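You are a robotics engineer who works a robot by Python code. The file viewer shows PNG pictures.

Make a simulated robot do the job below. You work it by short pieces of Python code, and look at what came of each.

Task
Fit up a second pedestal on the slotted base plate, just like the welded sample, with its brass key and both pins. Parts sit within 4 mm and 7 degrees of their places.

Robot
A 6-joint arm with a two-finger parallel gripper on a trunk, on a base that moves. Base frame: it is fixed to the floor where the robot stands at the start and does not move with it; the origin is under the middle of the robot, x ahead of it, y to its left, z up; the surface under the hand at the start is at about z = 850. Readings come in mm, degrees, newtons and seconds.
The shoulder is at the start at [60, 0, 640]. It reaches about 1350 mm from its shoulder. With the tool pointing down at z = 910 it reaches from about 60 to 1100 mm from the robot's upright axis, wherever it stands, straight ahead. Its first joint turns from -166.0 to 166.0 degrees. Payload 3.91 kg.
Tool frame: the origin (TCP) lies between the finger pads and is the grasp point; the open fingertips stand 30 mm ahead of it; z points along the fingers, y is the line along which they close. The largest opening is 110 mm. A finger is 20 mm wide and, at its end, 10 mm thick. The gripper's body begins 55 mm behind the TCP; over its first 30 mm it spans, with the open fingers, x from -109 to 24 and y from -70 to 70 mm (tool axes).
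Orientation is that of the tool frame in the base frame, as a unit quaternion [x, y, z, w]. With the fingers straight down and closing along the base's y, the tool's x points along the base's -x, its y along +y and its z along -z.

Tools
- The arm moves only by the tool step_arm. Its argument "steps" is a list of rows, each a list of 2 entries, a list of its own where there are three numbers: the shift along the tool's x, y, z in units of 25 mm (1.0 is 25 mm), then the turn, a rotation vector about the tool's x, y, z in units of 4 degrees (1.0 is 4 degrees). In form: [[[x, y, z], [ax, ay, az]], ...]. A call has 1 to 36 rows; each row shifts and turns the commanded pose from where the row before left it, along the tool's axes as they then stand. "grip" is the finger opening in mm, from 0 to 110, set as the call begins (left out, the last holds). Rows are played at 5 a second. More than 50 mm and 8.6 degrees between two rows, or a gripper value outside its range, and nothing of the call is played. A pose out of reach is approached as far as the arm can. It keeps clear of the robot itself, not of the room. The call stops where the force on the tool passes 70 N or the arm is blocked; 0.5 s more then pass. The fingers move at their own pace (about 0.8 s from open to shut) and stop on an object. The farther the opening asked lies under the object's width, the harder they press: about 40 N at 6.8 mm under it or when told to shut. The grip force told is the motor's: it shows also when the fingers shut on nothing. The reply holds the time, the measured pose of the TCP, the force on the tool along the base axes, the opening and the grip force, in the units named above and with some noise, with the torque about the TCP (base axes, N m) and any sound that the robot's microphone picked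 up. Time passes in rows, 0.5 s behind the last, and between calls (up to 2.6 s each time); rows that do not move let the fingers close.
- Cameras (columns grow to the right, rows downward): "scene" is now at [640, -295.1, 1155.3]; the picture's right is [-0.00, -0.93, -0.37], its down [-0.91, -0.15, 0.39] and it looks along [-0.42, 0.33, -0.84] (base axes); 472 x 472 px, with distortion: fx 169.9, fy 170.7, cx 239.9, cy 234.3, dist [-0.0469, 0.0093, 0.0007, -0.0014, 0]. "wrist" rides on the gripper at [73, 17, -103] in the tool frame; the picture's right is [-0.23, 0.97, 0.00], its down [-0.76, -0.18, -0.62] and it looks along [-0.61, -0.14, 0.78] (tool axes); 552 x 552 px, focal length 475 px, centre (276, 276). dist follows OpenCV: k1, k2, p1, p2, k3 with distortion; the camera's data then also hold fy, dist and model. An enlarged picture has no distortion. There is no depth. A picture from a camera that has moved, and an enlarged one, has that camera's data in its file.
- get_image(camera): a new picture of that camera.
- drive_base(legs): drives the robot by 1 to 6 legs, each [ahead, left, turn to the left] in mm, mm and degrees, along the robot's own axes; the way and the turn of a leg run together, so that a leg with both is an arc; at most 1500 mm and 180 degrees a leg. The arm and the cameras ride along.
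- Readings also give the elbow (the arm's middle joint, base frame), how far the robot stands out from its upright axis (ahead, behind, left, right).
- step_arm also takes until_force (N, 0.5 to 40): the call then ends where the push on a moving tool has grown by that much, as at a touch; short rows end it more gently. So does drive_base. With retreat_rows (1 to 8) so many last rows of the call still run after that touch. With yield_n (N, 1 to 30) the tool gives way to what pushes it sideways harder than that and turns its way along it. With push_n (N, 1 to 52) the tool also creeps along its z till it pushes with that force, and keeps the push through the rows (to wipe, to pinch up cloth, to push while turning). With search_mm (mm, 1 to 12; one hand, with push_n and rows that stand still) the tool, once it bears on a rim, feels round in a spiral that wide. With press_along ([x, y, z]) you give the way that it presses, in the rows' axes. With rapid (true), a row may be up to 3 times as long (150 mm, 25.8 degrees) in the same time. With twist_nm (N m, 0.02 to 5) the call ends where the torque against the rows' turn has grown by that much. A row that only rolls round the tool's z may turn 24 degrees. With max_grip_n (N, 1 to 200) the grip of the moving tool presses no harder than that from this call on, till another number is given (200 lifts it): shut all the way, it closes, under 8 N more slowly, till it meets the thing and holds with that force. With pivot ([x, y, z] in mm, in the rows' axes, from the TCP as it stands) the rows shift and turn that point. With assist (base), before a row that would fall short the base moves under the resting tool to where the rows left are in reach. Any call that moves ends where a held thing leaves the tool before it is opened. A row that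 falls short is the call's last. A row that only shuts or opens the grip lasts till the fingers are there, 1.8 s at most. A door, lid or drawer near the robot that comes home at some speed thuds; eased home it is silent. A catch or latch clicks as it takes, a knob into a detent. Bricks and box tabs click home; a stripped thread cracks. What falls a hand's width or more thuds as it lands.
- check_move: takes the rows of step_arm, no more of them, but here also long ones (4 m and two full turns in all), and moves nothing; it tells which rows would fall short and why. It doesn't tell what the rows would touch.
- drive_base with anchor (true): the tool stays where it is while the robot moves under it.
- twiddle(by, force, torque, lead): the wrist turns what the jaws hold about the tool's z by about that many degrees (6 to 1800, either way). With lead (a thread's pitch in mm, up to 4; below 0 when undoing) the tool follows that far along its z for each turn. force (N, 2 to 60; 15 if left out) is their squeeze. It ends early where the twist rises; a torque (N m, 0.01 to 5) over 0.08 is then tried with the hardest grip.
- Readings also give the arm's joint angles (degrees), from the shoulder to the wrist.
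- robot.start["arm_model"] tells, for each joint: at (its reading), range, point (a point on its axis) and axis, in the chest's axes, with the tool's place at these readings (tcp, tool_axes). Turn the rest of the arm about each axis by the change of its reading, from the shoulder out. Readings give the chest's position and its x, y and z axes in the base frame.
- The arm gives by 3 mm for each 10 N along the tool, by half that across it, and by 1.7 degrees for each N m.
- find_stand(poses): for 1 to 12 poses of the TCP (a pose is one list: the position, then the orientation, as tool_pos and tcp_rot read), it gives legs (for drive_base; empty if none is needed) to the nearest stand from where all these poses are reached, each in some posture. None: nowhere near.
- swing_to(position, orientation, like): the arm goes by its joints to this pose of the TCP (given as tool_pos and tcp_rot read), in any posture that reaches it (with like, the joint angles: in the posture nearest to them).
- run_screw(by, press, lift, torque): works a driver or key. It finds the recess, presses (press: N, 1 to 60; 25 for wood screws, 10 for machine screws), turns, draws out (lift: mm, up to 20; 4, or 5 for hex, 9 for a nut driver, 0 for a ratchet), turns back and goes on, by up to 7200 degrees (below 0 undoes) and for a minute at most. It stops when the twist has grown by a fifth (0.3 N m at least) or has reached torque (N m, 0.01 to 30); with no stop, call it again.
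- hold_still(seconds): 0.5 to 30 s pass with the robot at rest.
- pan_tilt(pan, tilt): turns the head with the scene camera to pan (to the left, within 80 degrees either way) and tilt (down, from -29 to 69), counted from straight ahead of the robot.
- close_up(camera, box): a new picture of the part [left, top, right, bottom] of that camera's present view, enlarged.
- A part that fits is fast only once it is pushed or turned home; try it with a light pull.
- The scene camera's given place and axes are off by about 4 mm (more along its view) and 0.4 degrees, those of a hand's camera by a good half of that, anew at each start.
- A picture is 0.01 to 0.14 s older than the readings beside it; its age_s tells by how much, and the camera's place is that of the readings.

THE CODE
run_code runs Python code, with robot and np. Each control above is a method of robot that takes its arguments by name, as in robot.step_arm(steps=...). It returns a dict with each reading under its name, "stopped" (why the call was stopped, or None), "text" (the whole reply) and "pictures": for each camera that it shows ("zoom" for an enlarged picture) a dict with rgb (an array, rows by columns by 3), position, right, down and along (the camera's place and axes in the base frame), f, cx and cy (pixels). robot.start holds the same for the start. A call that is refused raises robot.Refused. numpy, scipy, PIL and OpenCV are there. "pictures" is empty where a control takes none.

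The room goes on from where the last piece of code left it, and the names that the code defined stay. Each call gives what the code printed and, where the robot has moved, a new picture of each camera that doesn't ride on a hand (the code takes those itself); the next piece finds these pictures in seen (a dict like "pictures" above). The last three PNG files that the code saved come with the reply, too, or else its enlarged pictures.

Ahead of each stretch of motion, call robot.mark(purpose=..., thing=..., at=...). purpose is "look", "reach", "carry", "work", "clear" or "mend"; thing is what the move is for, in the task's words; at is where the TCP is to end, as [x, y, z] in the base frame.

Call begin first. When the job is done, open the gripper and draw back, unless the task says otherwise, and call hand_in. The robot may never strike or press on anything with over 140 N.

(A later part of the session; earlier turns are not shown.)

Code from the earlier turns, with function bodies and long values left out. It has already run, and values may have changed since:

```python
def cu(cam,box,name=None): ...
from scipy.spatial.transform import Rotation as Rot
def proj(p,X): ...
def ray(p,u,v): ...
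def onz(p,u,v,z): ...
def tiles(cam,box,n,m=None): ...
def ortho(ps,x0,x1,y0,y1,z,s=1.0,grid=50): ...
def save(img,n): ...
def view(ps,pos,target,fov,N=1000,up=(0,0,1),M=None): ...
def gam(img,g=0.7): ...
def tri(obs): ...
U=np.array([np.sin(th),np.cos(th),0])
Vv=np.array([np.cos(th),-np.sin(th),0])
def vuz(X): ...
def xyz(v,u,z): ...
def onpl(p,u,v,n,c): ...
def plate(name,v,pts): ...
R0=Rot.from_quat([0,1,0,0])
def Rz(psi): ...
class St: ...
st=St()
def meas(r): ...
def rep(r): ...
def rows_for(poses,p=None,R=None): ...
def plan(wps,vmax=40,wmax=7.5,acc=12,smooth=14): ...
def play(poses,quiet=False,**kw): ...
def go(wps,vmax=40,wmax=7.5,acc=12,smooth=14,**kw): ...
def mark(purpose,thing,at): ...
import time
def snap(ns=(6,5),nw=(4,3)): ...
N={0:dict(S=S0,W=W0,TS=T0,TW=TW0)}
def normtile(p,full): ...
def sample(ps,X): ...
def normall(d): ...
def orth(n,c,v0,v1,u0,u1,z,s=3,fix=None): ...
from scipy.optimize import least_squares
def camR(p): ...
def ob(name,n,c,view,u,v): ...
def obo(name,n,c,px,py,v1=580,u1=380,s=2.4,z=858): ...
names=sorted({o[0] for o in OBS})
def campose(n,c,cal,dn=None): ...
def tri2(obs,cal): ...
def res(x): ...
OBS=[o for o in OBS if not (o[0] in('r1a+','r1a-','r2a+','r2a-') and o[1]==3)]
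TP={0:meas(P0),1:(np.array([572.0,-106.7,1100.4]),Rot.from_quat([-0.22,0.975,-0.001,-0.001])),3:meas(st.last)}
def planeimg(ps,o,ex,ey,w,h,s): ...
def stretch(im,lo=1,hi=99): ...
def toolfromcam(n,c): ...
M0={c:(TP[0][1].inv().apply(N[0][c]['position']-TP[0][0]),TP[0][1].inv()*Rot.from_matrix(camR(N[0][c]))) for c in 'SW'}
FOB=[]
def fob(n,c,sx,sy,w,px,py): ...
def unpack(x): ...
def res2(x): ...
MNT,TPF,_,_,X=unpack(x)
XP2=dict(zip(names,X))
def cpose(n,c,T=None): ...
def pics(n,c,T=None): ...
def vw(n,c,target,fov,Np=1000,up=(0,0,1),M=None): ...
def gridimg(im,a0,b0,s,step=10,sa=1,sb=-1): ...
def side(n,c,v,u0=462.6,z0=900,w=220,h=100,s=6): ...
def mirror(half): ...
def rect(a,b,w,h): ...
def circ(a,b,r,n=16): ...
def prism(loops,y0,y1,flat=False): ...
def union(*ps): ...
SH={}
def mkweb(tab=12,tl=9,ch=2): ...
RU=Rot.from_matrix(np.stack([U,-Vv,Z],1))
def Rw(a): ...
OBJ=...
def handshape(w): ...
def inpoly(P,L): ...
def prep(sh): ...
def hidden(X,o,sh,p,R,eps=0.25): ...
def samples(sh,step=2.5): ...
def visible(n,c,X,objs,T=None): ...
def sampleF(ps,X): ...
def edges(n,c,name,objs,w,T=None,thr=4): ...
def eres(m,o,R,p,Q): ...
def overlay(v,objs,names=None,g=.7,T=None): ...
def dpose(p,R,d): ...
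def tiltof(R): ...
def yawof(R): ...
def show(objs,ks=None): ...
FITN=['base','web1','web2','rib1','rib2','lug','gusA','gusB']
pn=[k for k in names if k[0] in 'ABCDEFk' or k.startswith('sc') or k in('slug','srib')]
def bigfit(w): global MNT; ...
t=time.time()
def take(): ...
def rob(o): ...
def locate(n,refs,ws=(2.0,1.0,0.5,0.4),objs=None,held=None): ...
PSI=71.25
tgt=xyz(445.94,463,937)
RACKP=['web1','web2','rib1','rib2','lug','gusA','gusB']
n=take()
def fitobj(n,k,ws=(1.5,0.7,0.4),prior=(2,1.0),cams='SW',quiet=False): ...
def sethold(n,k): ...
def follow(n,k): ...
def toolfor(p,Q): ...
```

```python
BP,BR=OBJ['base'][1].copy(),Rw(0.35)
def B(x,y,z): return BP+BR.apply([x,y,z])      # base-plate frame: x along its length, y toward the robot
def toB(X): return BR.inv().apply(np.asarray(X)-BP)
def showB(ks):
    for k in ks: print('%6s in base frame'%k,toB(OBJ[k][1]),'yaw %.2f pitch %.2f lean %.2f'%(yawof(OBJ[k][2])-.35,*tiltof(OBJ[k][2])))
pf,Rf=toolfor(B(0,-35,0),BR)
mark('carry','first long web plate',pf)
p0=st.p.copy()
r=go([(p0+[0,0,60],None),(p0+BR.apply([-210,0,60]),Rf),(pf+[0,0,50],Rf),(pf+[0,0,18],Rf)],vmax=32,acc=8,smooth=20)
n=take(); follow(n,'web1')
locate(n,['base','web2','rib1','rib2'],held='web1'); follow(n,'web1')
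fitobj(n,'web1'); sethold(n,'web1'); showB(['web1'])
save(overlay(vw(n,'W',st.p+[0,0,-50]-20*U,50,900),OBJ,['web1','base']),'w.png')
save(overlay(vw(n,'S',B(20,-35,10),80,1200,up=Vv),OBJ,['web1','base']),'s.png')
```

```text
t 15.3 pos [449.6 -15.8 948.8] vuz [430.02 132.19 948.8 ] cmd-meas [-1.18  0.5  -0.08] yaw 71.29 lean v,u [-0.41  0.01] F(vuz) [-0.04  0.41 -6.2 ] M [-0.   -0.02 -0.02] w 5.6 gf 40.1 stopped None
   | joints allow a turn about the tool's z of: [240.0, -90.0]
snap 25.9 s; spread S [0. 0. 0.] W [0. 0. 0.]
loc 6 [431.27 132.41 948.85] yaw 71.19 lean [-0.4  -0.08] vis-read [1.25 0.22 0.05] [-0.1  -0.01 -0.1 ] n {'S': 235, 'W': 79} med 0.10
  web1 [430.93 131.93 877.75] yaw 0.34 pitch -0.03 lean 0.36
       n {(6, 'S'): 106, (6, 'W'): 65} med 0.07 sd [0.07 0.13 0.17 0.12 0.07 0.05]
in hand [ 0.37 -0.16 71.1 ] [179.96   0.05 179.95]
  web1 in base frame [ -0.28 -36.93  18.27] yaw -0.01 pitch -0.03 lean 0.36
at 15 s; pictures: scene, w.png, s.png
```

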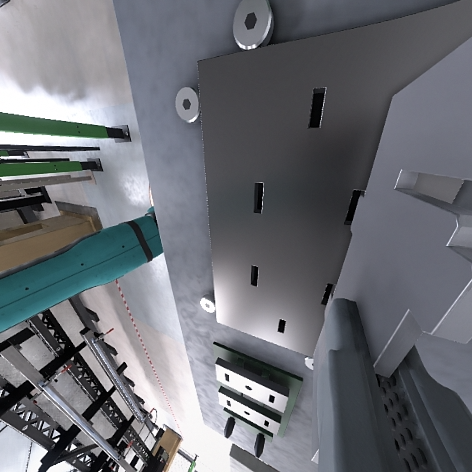

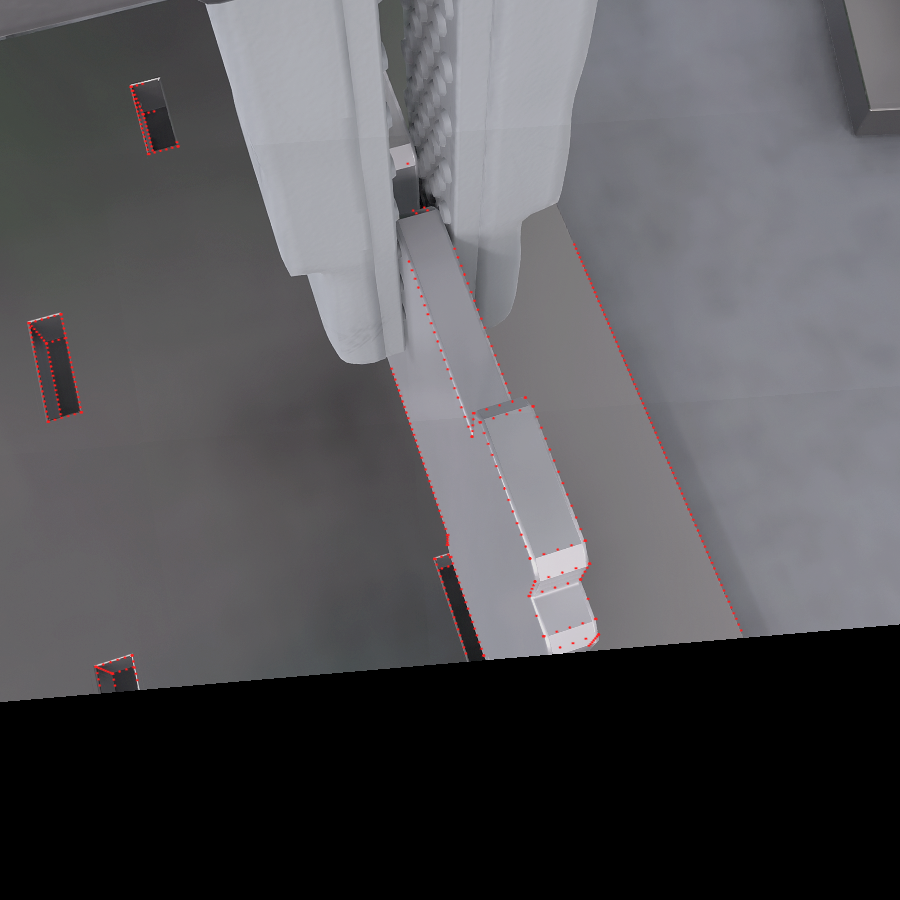

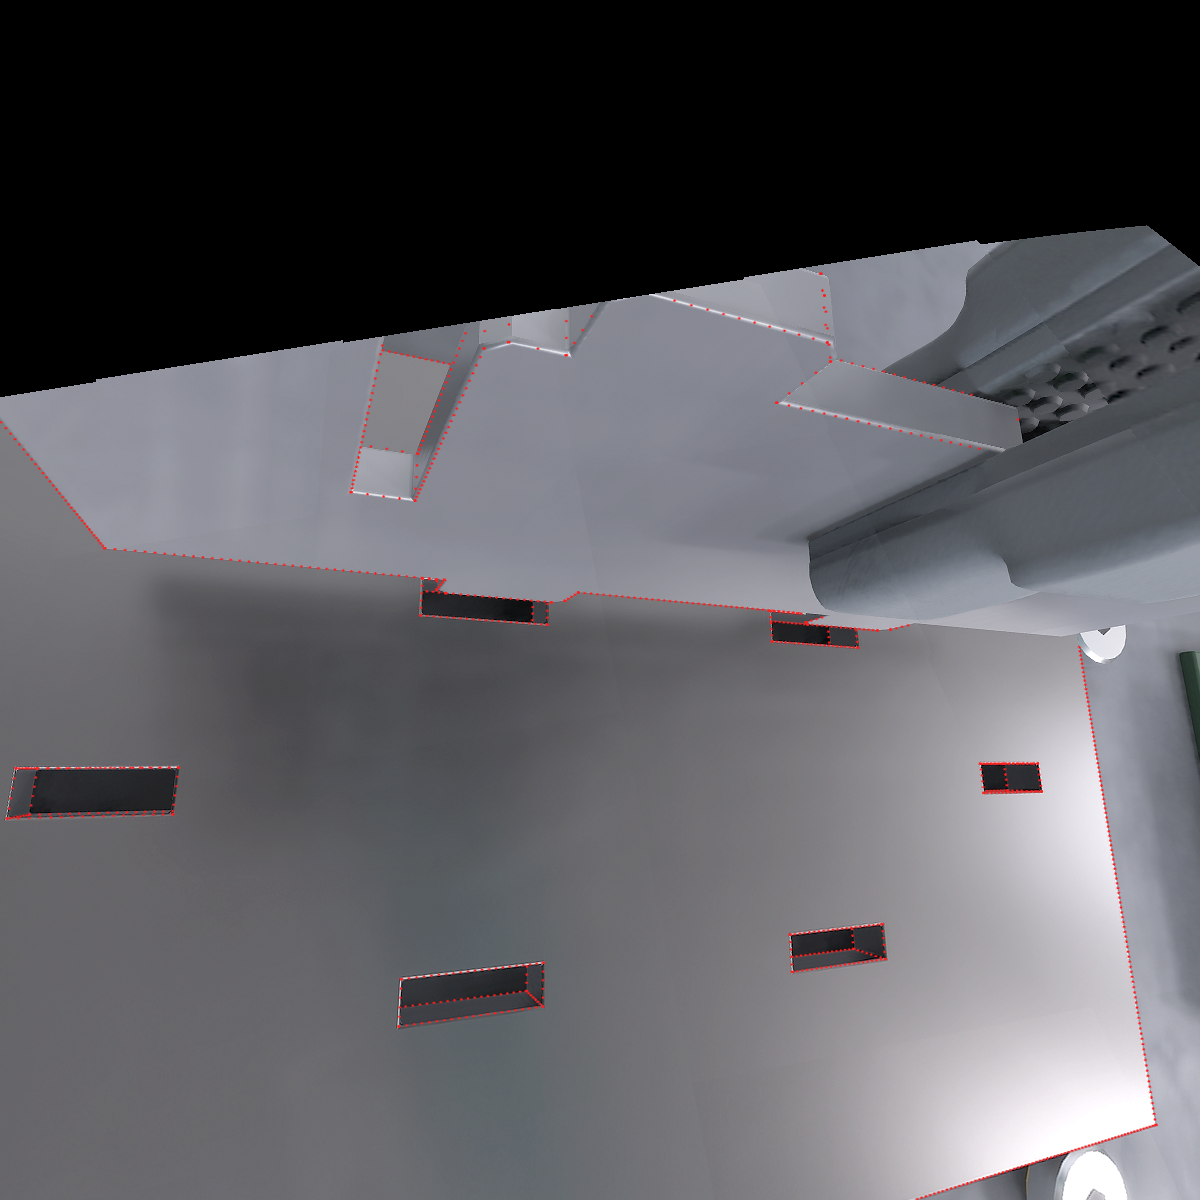

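```python
def line(p,R,k):
    return [(st.p+(p-st.p)*a,st.R*Rot.from_rotvec((st.R.inv()*R).as_rotvec()*a)) for a in np.arange(1,k+1)/k]
def check(k,refs,**kw):
    n=take(); follow(n,k); locate(n,refs,held=k); follow(n,k); fitobj(n,k,**kw); sethold(n,k); showB([k]); return n
p,R=toolfor(B(0,-35,11.5),BR)
r=play(line(p,R,3)+[(p,R)])
n=check('web1',['base'])
```

```text
t 16.2 pos [447.7 -15.1 941.6] vuz [427.99 132.23 941.6 ] cmd-meas [0.9  0.4  0.48] yaw 71.86 lean v,u [-0.07 -0.09] F(vuz) [-0.54  0.03 -6.8 ] M [-0.01 -0.03  0.01] w 5.6 gf 40.7 stopped None
   | joints allow a turn about the tool's z of: [240.0, -90.0]
snap 25.3 s; spread S [0. 0. 0.] W [0. 0. 0.]
loc 7 [428.77 132.23 941.34] yaw 71.73 lean [-0.07 -0.15] vis-read [ 0.77  0.   -0.26] [-0.06  0.   -0.13] n {'S': 207, 'W': 72} med 0.10
  web1 [428.85 131.64 870.28] yaw 0.90 pitch -0.15 lean 0.02
       n {(7, 'S'): 108, (7, 'W'): 65} med 0.07 sd [0.06 0.11 0.17 0.11 0.06 0.05]
in hand [ 0.41 -0.16 71.06] [179.95   0.   179.94]
  web1 in base frame [ -0.56 -34.84  10.81] yaw 0.55 pitch -0.15 lean 0.02
at 16 s; pictures: scene, 373_zoom.png, 374_zoom.png, 375_zoom.png
```

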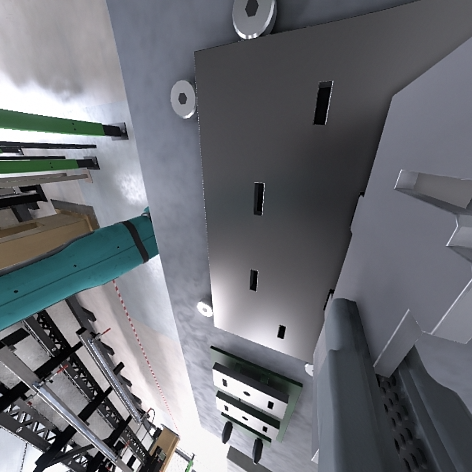

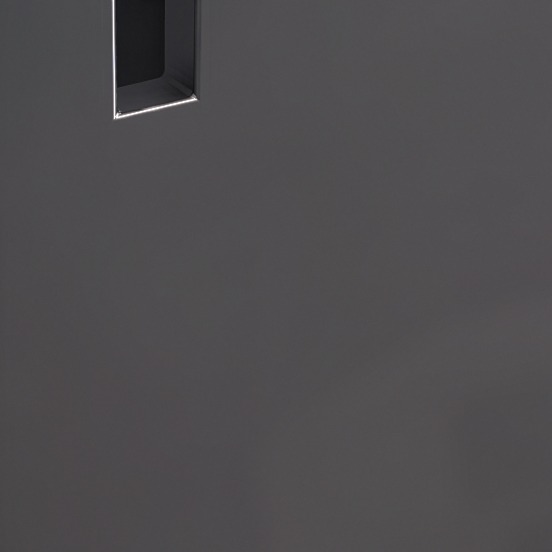

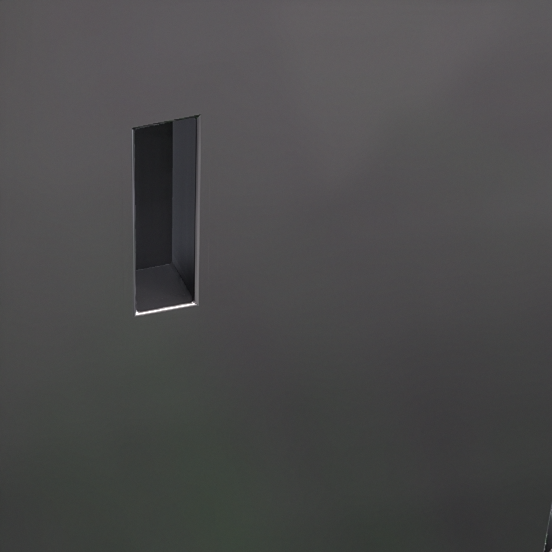

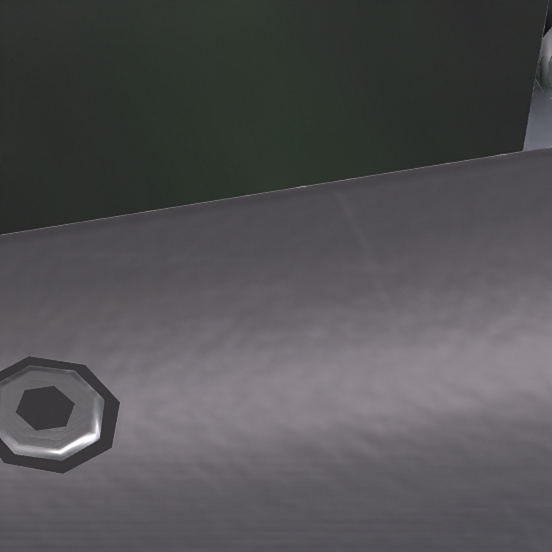

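```python
def thumb(n):
    save(N[n]['W']['rgb'],'w.png')
ps=[toolfor(B(-0.1,-35,z),Rw(.35+.15)) for z in (10.4,9.5,8,6,4,2,0.5,-1,-2.5)]
r=play(ps,until_force=9)
n=check('web1',['base']); thumb(n)
```

```text
t 18.3 pos [448.5 -14.4 930.5] vuz [428.52 133.15 930.5 ] cmd-meas [ 0.39 -0.64 -2.46] yaw 71.20 lean v,u [ 0.03 -0.16] F(vuz) [0.82 0.07 0.3 ] M [-0.25 -0.   -0.16] w 5.6 gf 40.0 stopped None
   | joints allow a turn about the tool's z of: [240.0, -90.0]
snap 24.9 s; spread S [0. 0. 0.] W [0. 0. 0.]
loc 8 [428.6  132.54 930.62] yaw 71.19 lean [ 0.01 -0.22] vis-read [ 0.08 -0.61  0.12] [-0.06  0.02 -0.01] n {'S': 191, 'W': 73} med 0.09
  web1 [428.77 131.98 859.46] yaw 0.33 pitch -0.09 lean -0.02
       n {(8, 'S'): 81, (8, 'W'): 56} med 0.08 sd [0.1  0.14 0.18 0.13 0.09 0.07]
in hand [ 0.29 -0.15 71.16] [179.98   0.12 179.96]
  web1 in base frame [ -0.22 -34.76  -0.02] yaw -0.02 pitch -0.09 lean -0.02
at 18 s; pictures: scene, w.png
```

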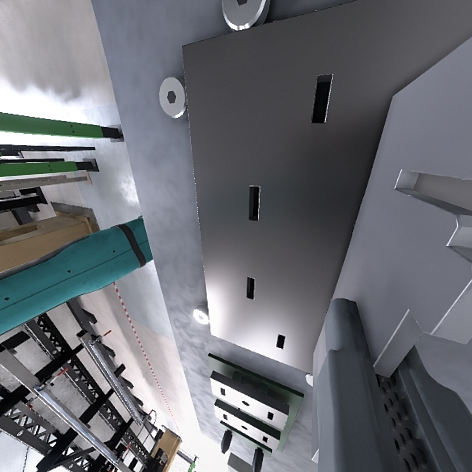

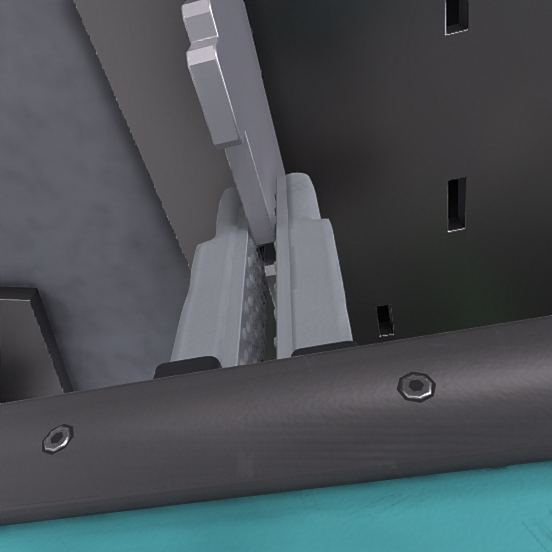

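```python
p,R=TPF[4]
im=planeimg(pics(4,'W'),p+R.apply([10,0,-15]),R.apply([0,1,0]),R.apply([0,0,1]),140,110,8)
save(gridimg(gam(im),0,-15,8,10,1,1),'a.png')
p,R=TPF[0]
im=planeimg(pics(0,'S'),p+R.apply([-10,60,-15]),R.apply([0,1,0]),R.apply([0,0,1]),140,110,8)
save(gridimg(gam(im),60,-15,8,10,1,1),'b.png')
```

```text
at 18 s; pictures: a.png, b.png
```

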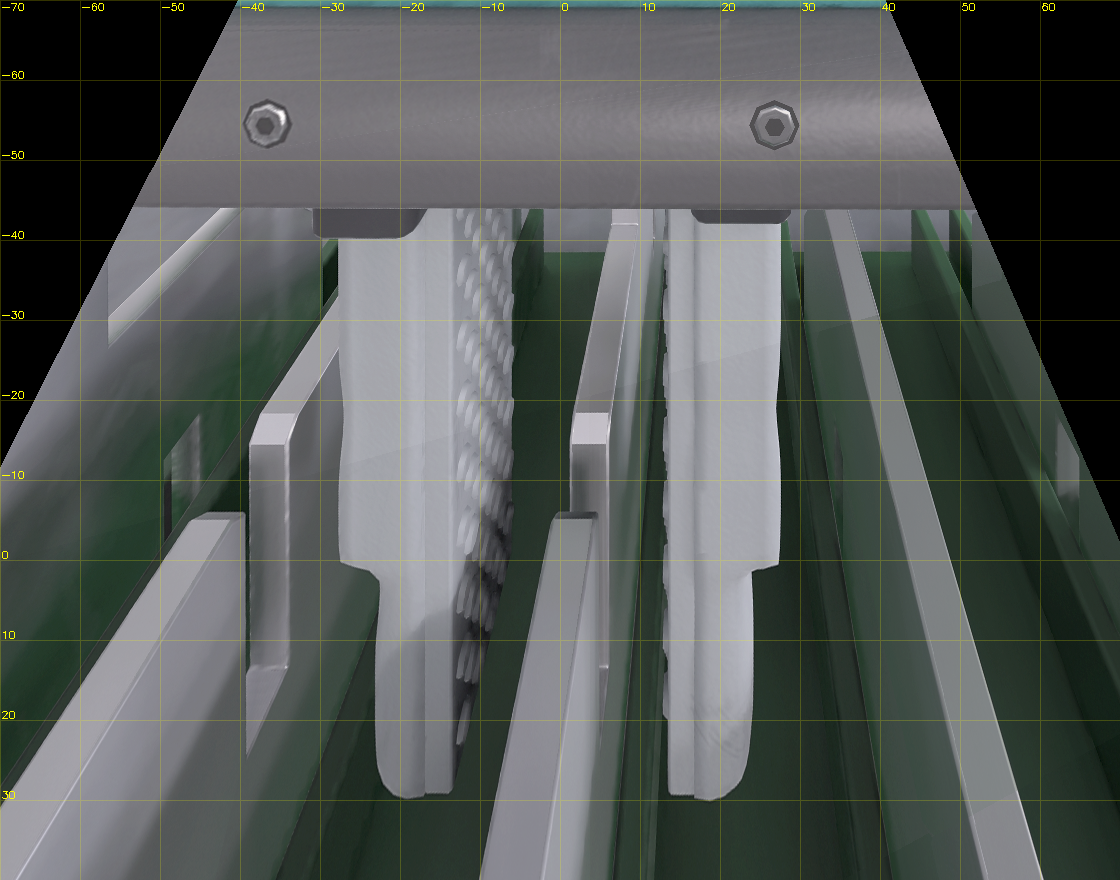

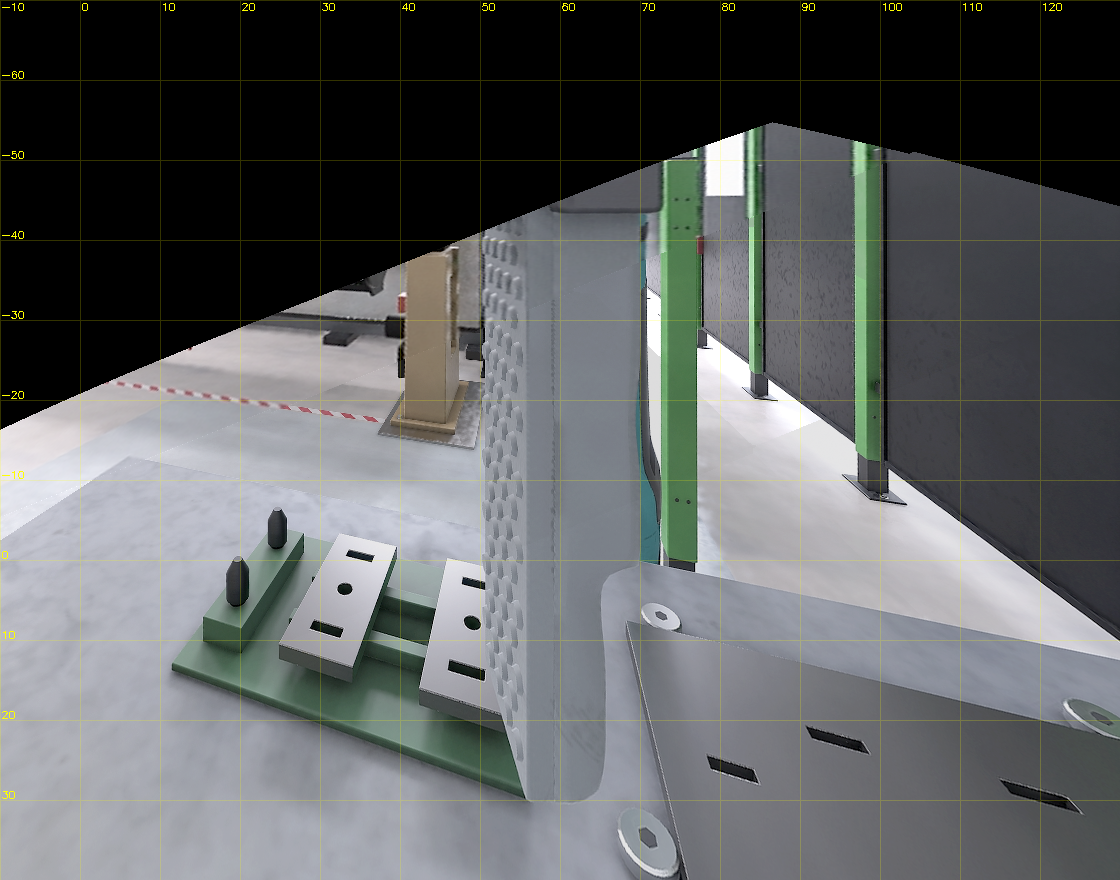

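```python
def handshape(w):
    ps=[]
    for s in(-1,1):
        y=w/2+.3
        pr=prism([[(s*(y-.6),30.5),(s*(y+11),30.5),(s*(y+11),2),(s*(y+15.5),1),(s*(y+17.5),-56),(s*(y-.6),-56)]],-10.6,10.6)
        sw=lambda A:A[...,[1,0,2]]
        ps.append(dict(E=sw(pr['E']),F=[[sw(L) for L in f] for f in pr['F']]))
    return union(*ps)
def gripto(w,**kw):
    r=robot.step_arm(steps=[[[0,0,0],[0,0,0]]],grip=w,**kw); st.last=r; rep(r); return r
mark('clear','first long web plate',st.p+[0,0,70])
r=gripto(26)
st.p=meas(r)[0]
p0=st.p.copy(); tgt=xyz(494.03,463.34,945)
path=plan([(p0+[0,0,75],None),(tgt+[0,0,60],Rz(PSI)),(tgt+[0,0,14],None)],vmax=40,acc=10,smooth=20)
mark('reach','second long web plate',tgt)
r=play(path)
n=take(); RACKP.remove('web1'); locate(n,RACKP+['base']); thumb(n)
fitobj(n,'web1'); showB(['web1'])
```

```text
t 19.8 pos [448.6 -13.9 930.8] vuz [428.45 133.66 930.8 ] cmd-meas [ 0.15 -1.12 -0.18] yaw 71.20 lean v,u [ 0.03 -0.16] F(vuz) [ 0.41  0.04 -0.2 ] M [-0.02 -0.01  0.01] w 26.0 gf 0.1 stopped None
   | mean force: [0.06, -0.06, -2.49]
   | joints allow a turn about the tool's z of: [240.0, -90.0]
t 24.1 pos [616.9 274.1 957.3] vuz [493.25 460.87 957.3 ] cmd-meas [0.78 2.47 1.7 ] yaw 71.20 lean v,u [0.04 0.25] F(vuz) [ 0.73 -0.28  0.2 ] M [-0.02 -0.01  0.01] w 26.0 gf 0.0 stopped None
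   | joints allow a turn about the tool's z of: [210.0, -120.0]
snap 27.2 s; spread S [0. 0. 0.] W [0. 0. 0.]
loc 9 [491.89 461.72 957.38] yaw 71.16 lean [0.01 0.17] vis-read [-1.35  0.85  0.08] [-0.09  0.03 -0.04] n {'S': 565, 'W': 273} med 0.08
  web1 [428.65 131.76 859.53] yaw 0.47 pitch -0.04 lean 0.11
       n {(9, 'S'): 29} med 0.05 sd [0.77 1.74 1.34 0.71 0.55 0.26]
  web1 in base frame [ -0.44 -34.64   0.05] yaw 0.12 pitch -0.04 lean 0.11
at 24 s; pictures: scene, w.png
```

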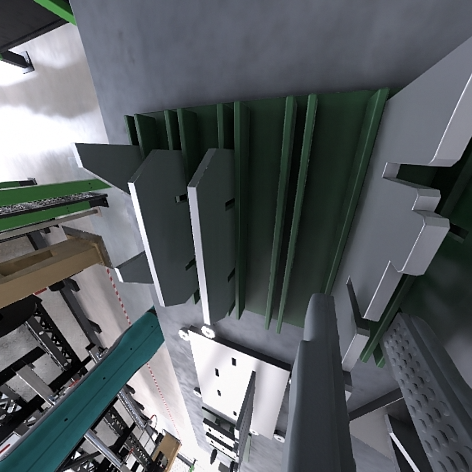

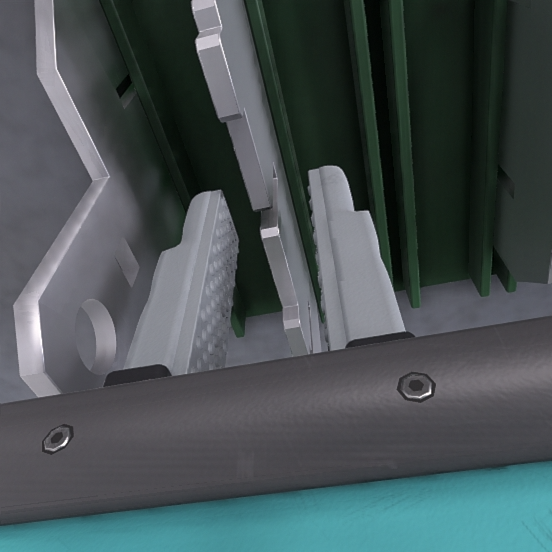

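```python
r=play(line(tgt,Rz(PSI),3),until_force=6)
if abs(r['contact_force'][2])<3 and not r['stopped']:
    r=gripto(0)
n=take(); locate(n,[k for k in RACKP if k!='web2']+['base']); fitobj(n,'web2'); sethold(n,'web2'); thumb(n)
```

```text
t 25.2 pos [621.2 274.2 945.1] vuz [497.28 462.37 945.1 ] cmd-meas [-3.25  0.97 -0.1 ] yaw 71.20 lean v,u [0.07 0.09] F(vuz) [-0.06 -0.44 -0.1 ] M [ 0.03 -0.02 -0.02] w 26.0 gf 0.0 stopped None
   | joints allow a turn about the tool's z of: [210.0, -120.0]
t 25.7 pos [619.6 273.4 945.5] vuz [496.03 461.09 945.5 ] cmd-meas [-2.    2.25 -0.5 ] yaw 71.19 lean v,u [-0.28  0.2 ] F(vuz) [-2.05 -0.18  0.2 ] M [0.08 0.16 0.02] w 6.1 gf 39.9 stopped None
   | mean force: [-0.17, 0.47, 0.06]
   | joints allow a turn about the tool's z of: [210.0, -120.0]
snap 28.7 s; spread S [0. 0. 0.] W [0. 0. 0.]
loc 10 [494.97 462.89 946.02] yaw 71.14 lean [-0.19  0.12] vis-read [-1.06  1.79  0.52] [-0.08 -0.09 -0.06] n {'S': 375, 'W': 127} med 0.09
  web2 [494.62 463.42 863.69] yaw 0.36 pitch 0.20 lean 0.39
       n {(10, 'S'): 100, (10, 'W'): 59} med 0.07 sd [0.11 0.18 0.17 0.14 0.1  0.06]
in hand [-0.37  0.07 82.33] [-179.8     0.08  179.88]
at 26 s; pictures: scene, w.png
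```

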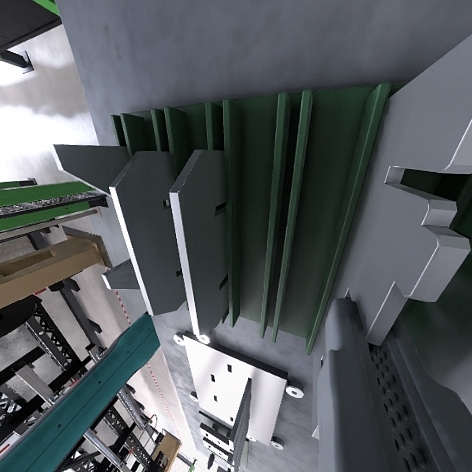

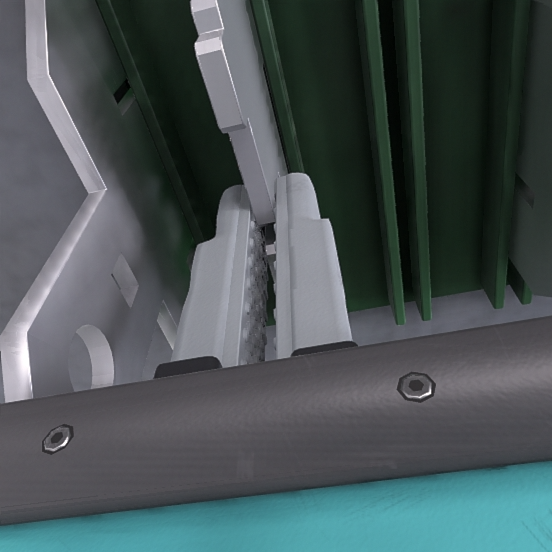

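```python
pf,Rf=toolfor(B(0,35,0),BR)
mark('carry','second long web plate',pf)
p0=st.p.copy()
path=plan([(p0+[0,0,110],None),(pf+[0,0,112],Rf),(pf+[0,0,15],Rf)],vmax=34,acc=7,smooth=20)
r=play(path+path[-1:])
n=check('web2',['base']); thumb(n)
fitobj(n,'web1'); showB(['web1'])
```

```text
t 31.2 pos [383.7   6.1 955.5] vuz [360.58 131.32 955.5 ] cmd-meas [-1.79  0.2   1.31] yaw 71.35 lean v,u [ 0.44 -0.17] F(vuz) [ 0.04 -1.04 -6.6 ] M [-0.04 -0.01  0.01] w 6.1 gf 39.8 stopped None
   | joints allow a turn about the tool's z of: [240.0, -100.0]
snap 25.8 s; spread S [0. 0. 0.] W [0. 0. 0.]
loc 11 [360.89 131.04 956.02] yaw 71.27 lean [ 0.46 -0.26] vis-read [ 0.31 -0.27  0.52] [-0.09 -0.02 -0.08] n {'S': 82, 'W': 49} med 0.08
  web2 [361.68 130.83 873.77] yaw 0.51 pitch -0.36 lean -0.50
       n {(11, 'S'): 155, (11, 'W'): 68} med 0.08 sd [0.06 0.13 0.15 0.11 0.06 0.04]
in hand [-0.17 -0.14 82.26] [179.96  -0.09 179.86]
  web2 in base frame [-0.95 32.33 14.29] yaw 0.16 pitch -0.36 lean -0.50
  web1 [428.65 132.05 860.09] yaw 0.42 pitch 0.06 lean -0.30
       n {(11, 'W'): 130} med 0.04 sd [0.19 0.21 0.25 0.21 0.13 0.14]
  web1 in base frame [ -0.14 -34.64   0.61] yaw 0.07 pitch 0.06 lean -0.30
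at 31 s; pictures: scene, w.png
```

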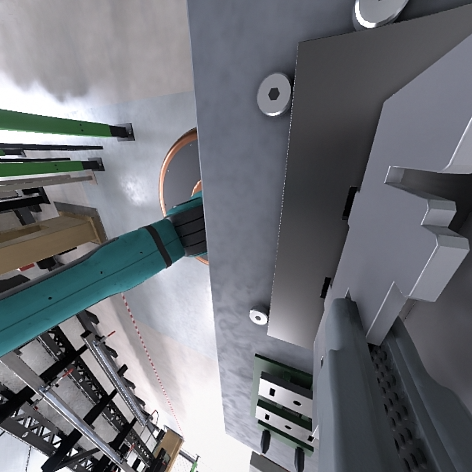

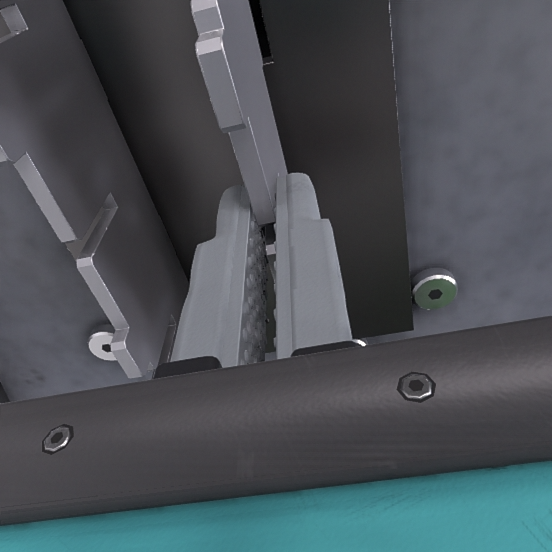

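```python
p,R=toolfor(B(0,35,11.5),BR)
r=play(line(p,R,3)+[(p,R)])
n=check('web2',['base']); thumb(n)
```

```text
t 32.1 pos [382.5   7.1 953. ] vuz [359.12 131.87 953.  ] cmd-meas [-0.19 -0.39  0.24] yaw 71.29 lean v,u [-0.05  0.32] F(vuz) [ 0.19  0.07 -6.  ] M [ 0.02 -0.02 -0.06] w 6.1 gf 39.7 stopped None
   | joints allow a turn about the tool's z of: [240.0, -100.0]
snap 26.6 s; spread S [0. 0. 0.] W [0. 0. 0.]
loc 12 [358.47 131.71 952.89] yaw 71.30 lean [-0.05  0.25] vis-read [-0.65 -0.16 -0.11] [-0.07 -0.01  0.01] n {'S': 69, 'W': 45} med 0.08
  web2 [358.55 132.2  870.67] yaw 0.55 pitch 0.16 lean -0.02
       n {(12, 'S'): 155, (12, 'W'): 68} med 0.07 sd [0.06 0.13 0.15 0.1  0.06 0.04]
in hand [-0.14 -0.15 82.22] [179.94  -0.09 179.85]
  web2 in base frame [ 0.43 35.45 11.2 ] yaw 0.20 pitch 0.16 lean -0.02
at 32 s; pictures: scene, w.png
```

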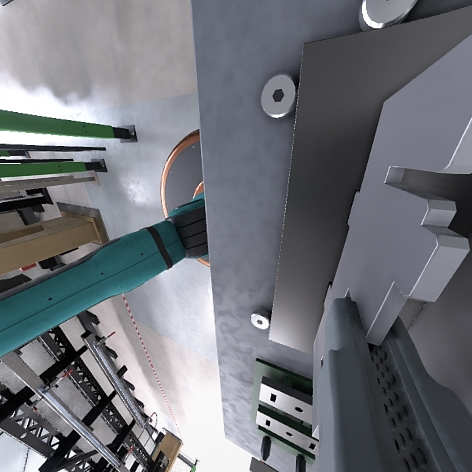

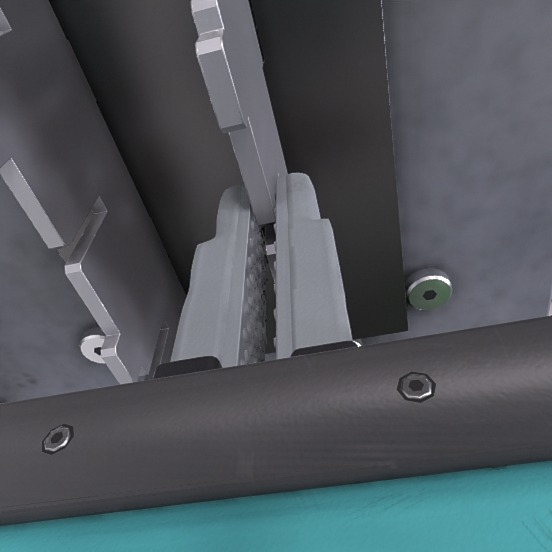

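```python
ps=[toolfor(B(0.1,35.05,z),Rw(.35+.05)) for z in (10.4,9.5,8,6,4,2,0.5,-1,-2.5)]
r=play(ps,until_force=9)
st.p,st.R=meas(r)
n=check('web2',['base']); thumb(n)
```

```text
t 34.1 pos [382.9   7.2 942.5] vuz [359.46 132.1  942.5 ] cmd-meas [-0.57 -0.49 -3.31] yaw 70.88 lean v,u [0. 0.] F(vuz) [ 0.66  0.23 -0.5 ] M [ 0.23 -0.05  0.02] w 6.1 gf 40.2 stopped None
   | joints allow a turn about the tool's z of: [240.0, -100.0]
snap 25.8 s; spread S [0. 0. 0.] W [0. 0. 0.]
loc 13 [358.76 131.49 942.01] yaw 70.78 lean [-0.02 -0.04] vis-read [-0.71 -0.61 -0.49] [-0.04  0.02 -0.1 ] n {'S': 63, 'W': 41} med 0.06
  web2 [358.93 131.79 859.73] yaw 0.05 pitch 0.04 lean -0.08
       n {(13, 'S'): 132, (13, 'W'): 58} med 0.07 sd [0.08 0.15 0.15 0.12 0.07 0.05]
in hand [-0.35 -0.2  82.28] [179.9    0.08 179.82]
  web2 in base frame [ 0.02 35.07  0.25] yaw -0.30 pitch 0.04 lean -0.08
at 34 s; pictures: scene, w.png
```

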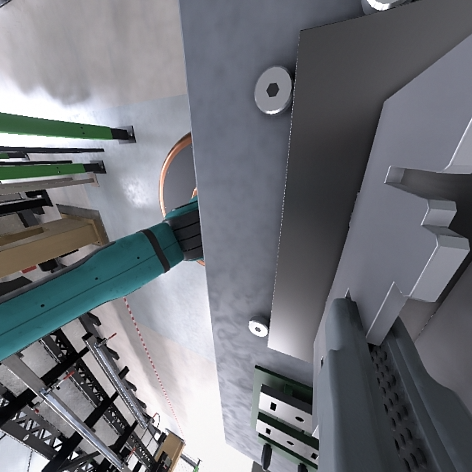

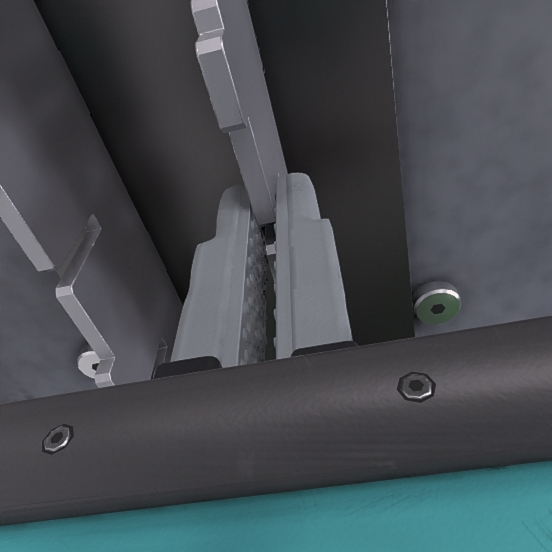

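```python
def mkweb2(q):
    sc,sw,sd,t0,t1,th,tk,L=q; tab,tl,ch=12,9,2; h=sw/2
    return prism([mirror([(40-tab,0),(40-tab,-tl+ch),(40-tab+ch,-tl),(40+tab-ch,-tl),(40+tab,-tl+ch),(40+tab,0),(L,0),(L,70),(sc+h+1.5,70),(sc+h,68.5),(sc+h,sd),(sc-h,sd),(sc-h,68.5),(sc-h-1.5,70),(t1,70),(t1,th-2),(t1-2,th),(t0+2,th),(t0,th-2),(t0,70),(h+1.5,70),(h,68.5),(h,sd)])],-tk/2,tk/2)
def fitshape(k,mk,q0,ns,objs,ws=(.6,.4,.3),qs=2.,free=np.ones(6)):
    q=np.array(q0,float); O={a:list(b) for a,b in objs.items()}; sh=O[k][0]
    for w in ws:
        SH[sh]=mk(q); E0=SH[sh]['E']
        Ms={(n,c):edges(n,c,k,O,w) for n in ns for c in 'SW'}; Ms={a:v for a,v in Ms.items() if v is not None}
        cp={a:cpose(*a) for a in Ms}
        fr={a:np.linalg.norm(m[:,:3]-E0[m[:,10].astype(int),0],axis=1)/np.linalg.norm(E0[m[:,10].astype(int),1]-E0[m[:,10].astype(int),0],axis=1) for a,m in Ms.items()}
        def f(x):
            p,Q=dpose(*O[k][1:],x[:6]*free); E=mk(q+x[6:])['E']; out=[]
            for a,m in Ms.items():
                e=E[m[:,10].astype(int)]; m2=m.copy(); m2[:,:3]=e[:,0]+(e[:,1]-e[:,0])*fr[a][:,None]
                out.append(rob(eres(m2,*cp[a],p,Q)/np.hypot(m[:,9],w*.2)))
            return np.concatenate(out+[x[:3]/3,x[3:6]/1.,(q+x[6:]-q0)/qs])
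        s=least_squares(f,np.zeros(6+len(q))); O[k][1:]=dpose(*O[k][1:],s.x[:6]*free); q=q+s.x[6:]
    SH[sh]=mk(q); show(O,[k]); print('q',q,'sd',np.sqrt(np.diag(np.linalg.inv(s.jac.T@s.jac))),'n',sum(len(m) for m in Ms.values()))
    return q,O[k]
O={k:v for k,v in OBJ.items() if k!='web1'}; O['web2']=['web',xyz(494.03,463.34,863.67),Rw(.35)]
q,_=fitshape('web2',mkweb2,[65.7,7.2,34.7,36.3,56,79,6,100],[1,2,3,9],O)
mark('clear','second long web plate',st.p+[0,0,60])
r=gripto(26)
p0=st.p.copy(); tgt=xyz(397.89,462.72,929.5)
mark('reach','first cross rib',tgt)
path=plan([(p0+[0,0,58],None),(tgt+[0,0,70],Rz(PSI)),(tgt+[0,0,10],None)],vmax=40,acc=8,smooth=20)
r=play(path+path[-1:])
n=take(); RACKP.remove('web2'); locate(n,RACKP+['base']); thumb(n)
```

```text
web2 [494.07 463.36 863.65] yaw 0.35 pitch 0.04 lean -0.07
q [66.02  6.99 34.7  36.09 55.96 79.1   5.92 99.87] sd [0.05 0.06 0.06 0.05 0.05 0.02 0.05 0.07 0.22 0.09 0.07 0.1  0.03 0.08] n 1039
t 35.1 pos [382.4   6.9 943. ] vuz [359.09 131.65 943.  ] cmd-meas [-0.33 -0.16 -0.99] yaw 70.88 lean v,u [0. 0.] F(vuz) [0.22 0.29 0.  ] M [ 0.04 -0.04 -0.01] w 26.1 gf 0.1 stopped None
   | mean force: [0.26, -0.02, -2.25]
   | joints allow a turn about the tool's z of: [240.0, -100.0]
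t 39.3 pos [525.4 309.1 937.4] vuz [395.33 464.   937.4 ] cmd-meas [ 2.56 -1.28  2.1 ] yaw 71.29 lean v,u [-0.19  0.13] F(vuz) [ 0.29 -0.22  0.8 ] M [-0.01 -0.01  0.02] w 26.1 gf 0.0 stopped None
   | joints allow a turn about the tool's z of: [210.0, -130.0]
snap 28.2 s; spread S [0. 0. 0.] W [0. 0. 0.]
loc 14 [395.31 464.65 937.16] yaw 71.27 lean [-0.13  0.12] vis-read [-0.02  0.65 -0.24] [-0.02 -0.06 -0.02] n {'S': 281, 'W': 139} med 0.06
at 39 s; pictures: scene, w.png
```

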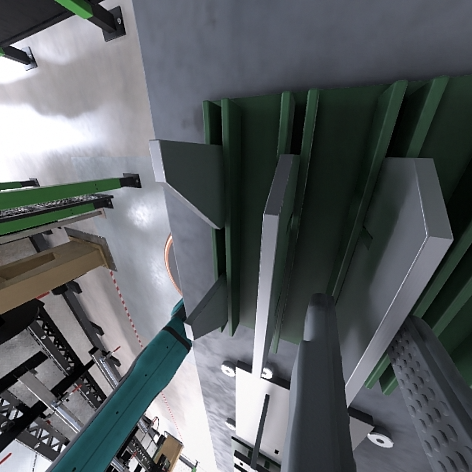

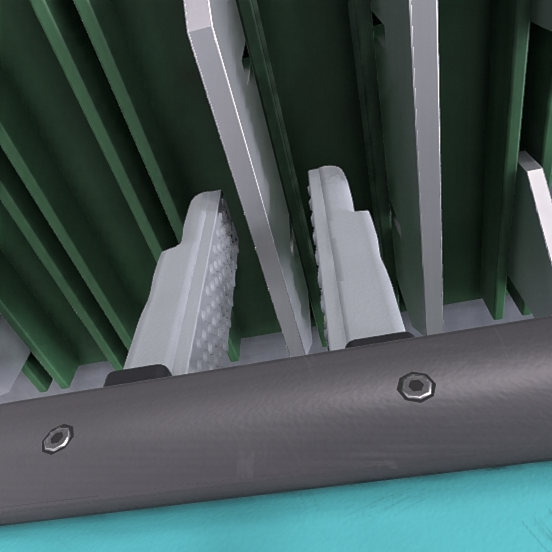

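```python
SH['web']=mkweb2([66,7,34.7,36,56,79,6,100])
ribh=[(30,0),(31.5,1.5),(31.5,35.3),(38.5,35.3),(38.5,1.5),(40,0),(75,0),(75,45),(55,70)]
SH['rib']=prism([mirror(ribh)],-3,3)
r=play(line(tgt-0.5*Vv+0.4*U,Rz(PSI),3))
r=gripto(0)
n=take(); locate(n,[k for k in RACKP if k!='rib2']+['base']); fitobj(n,'rib2'); sethold(n,'rib2'); thumb(n)
```

```text
t 40.3 pos [526.  306.7 930.1] vuz [396.69 461.93 930.1 ] cmd-meas [ 0.7   1.19 -0.6 ] yaw 71.29 lean v,u [-0.19  0.13] F(vuz) [ 0.51 -0.56  0.3 ] M [0.02 0.01 0.  ] w 26.1 gf 0.0 stopped None
   | joints allow a turn about the tool's z of: [210.0, -130.0]
t 40.8 pos [526.9 305.9 931.1] vuz [397.8  461.47 931.1 ] cmd-meas [-0.41  1.65 -1.6 ] yaw 71.29 lean v,u [0. 0.] F(vuz) [1.2 0.2 0.4] M [ 0.05 -0.08 -0.05] w 5.5 gf 40.2 stopped None
   | mean force: [0.56, -0.37, 0.72]
   | joints allow a turn about the tool's z of: [210.0, -130.0]
snap 28.4 s; spread S [0. 0. 0.] W [0. 0. 0.]
loc 15 [397.25 462.51 930.49] yaw 71.23 lean [-0.04  0.05] vis-read [-0.54  1.04 -0.61] [ 0.05  0.04 -0.05] n {'S': 215, 'W': 71} med 0.07
  rib2 [397.6  462.91 854.63] yaw 0.41 pitch 0.11 lean -0.32
       n {(15, 'S'): 53, (15, 'W'): 28} med 0.04 sd [0.16 0.2  0.34 0.22 0.19 0.09]
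in hand [-0.33 -0.41 75.86] [179.64   0.06 179.93]
at 41 s; pictures: scene, w.png
```

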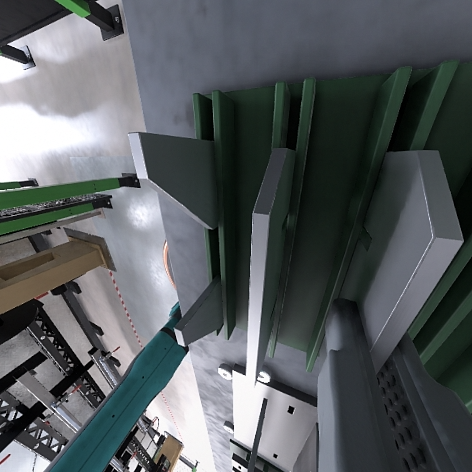

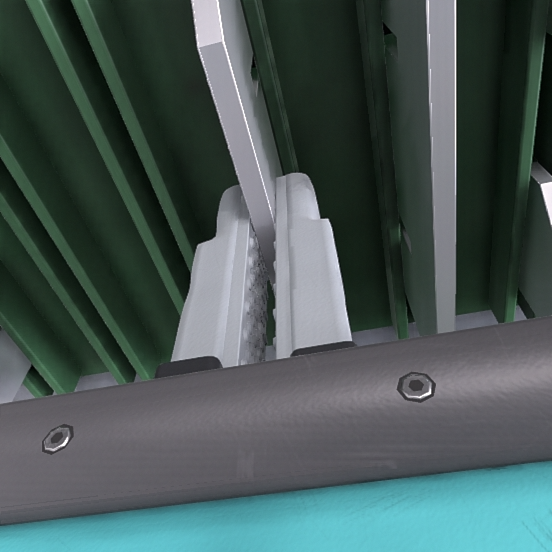

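```python
RX=Rw(.35-90)
pf,Rf=toolfor(B(-66,0,0),RX)
mark('carry','first cross rib',pf)
p0=st.p.copy()
path=plan([(p0+[0,0,112],None),(pf+[0,0,107],Rf),(pf+[0,0,81],Rf)],vmax=34,wmax=7,acc=7,smooth=18)
r=play(path+path[-1:])
n=check('rib2',['base']); 
for k in ('web1','web2'): fitobj(n,k,quiet=True); showB([k])
save(overlay(vw(n,'W',B(-66,0,50),55,1000),OBJ,['rib2','web1','web2','base']),'w.png')
save(overlay(vw(n,'S',B(-50,0,50),80,1100,up=Vv),OBJ,['rib2','web1','web2','base']),'s.png')
```

```text
t 46.4 pos [ 396.8  -68.9 1015.4] vuz [ 397.5    64.73 1015.4 ] cmd-meas [-3.34  1.18  0.94] yaw -18.75 lean v,u [0.05 0.36] F(vuz) [-0.13  0.06 -3.6 ] M [-0.01  0.01  0.03] w 5.5 gf 40.0 stopped None
   | joints allow a turn about the tool's z of: [160.0, -180.0]
snap 31.6 s; spread S [0. 0. 0.] W [0. 0. 0.]
loc 16 [ 396.28   64.67 1017.38] yaw -18.65 lean [0.01 0.31] vis-read [-1.22 -0.06  1.98] [-0.05  0.05  0.1 ] n {'S': 99, 'W': 57} med 0.16
  rib2 [397.27  64.93 941.13] yaw -89.39 pitch -0.06 lean 0.32
       n {(16, 'S'): 95, (16, 'W'): 39} med 0.04 sd [0.11 0.07 0.24 0.09 0.16 0.06]
in hand [-0.99 -0.16 76.25] [-179.99   -0.07  179.84]
  rib2 in base frame [-67.07  -2.86  81.66] yaw -89.74 pitch -0.06 lean 0.32
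  web1 in base frame [  0.07 -34.93  -0.73] yaw 0.27 pitch 0.08 lean -0.20
  web2 in base frame [ 0.07 35.38 -0.3 ] yaw -0.31 pitch 0.30 lean 0.01
at 46 s; pictures: scene, w.png, s.png
```

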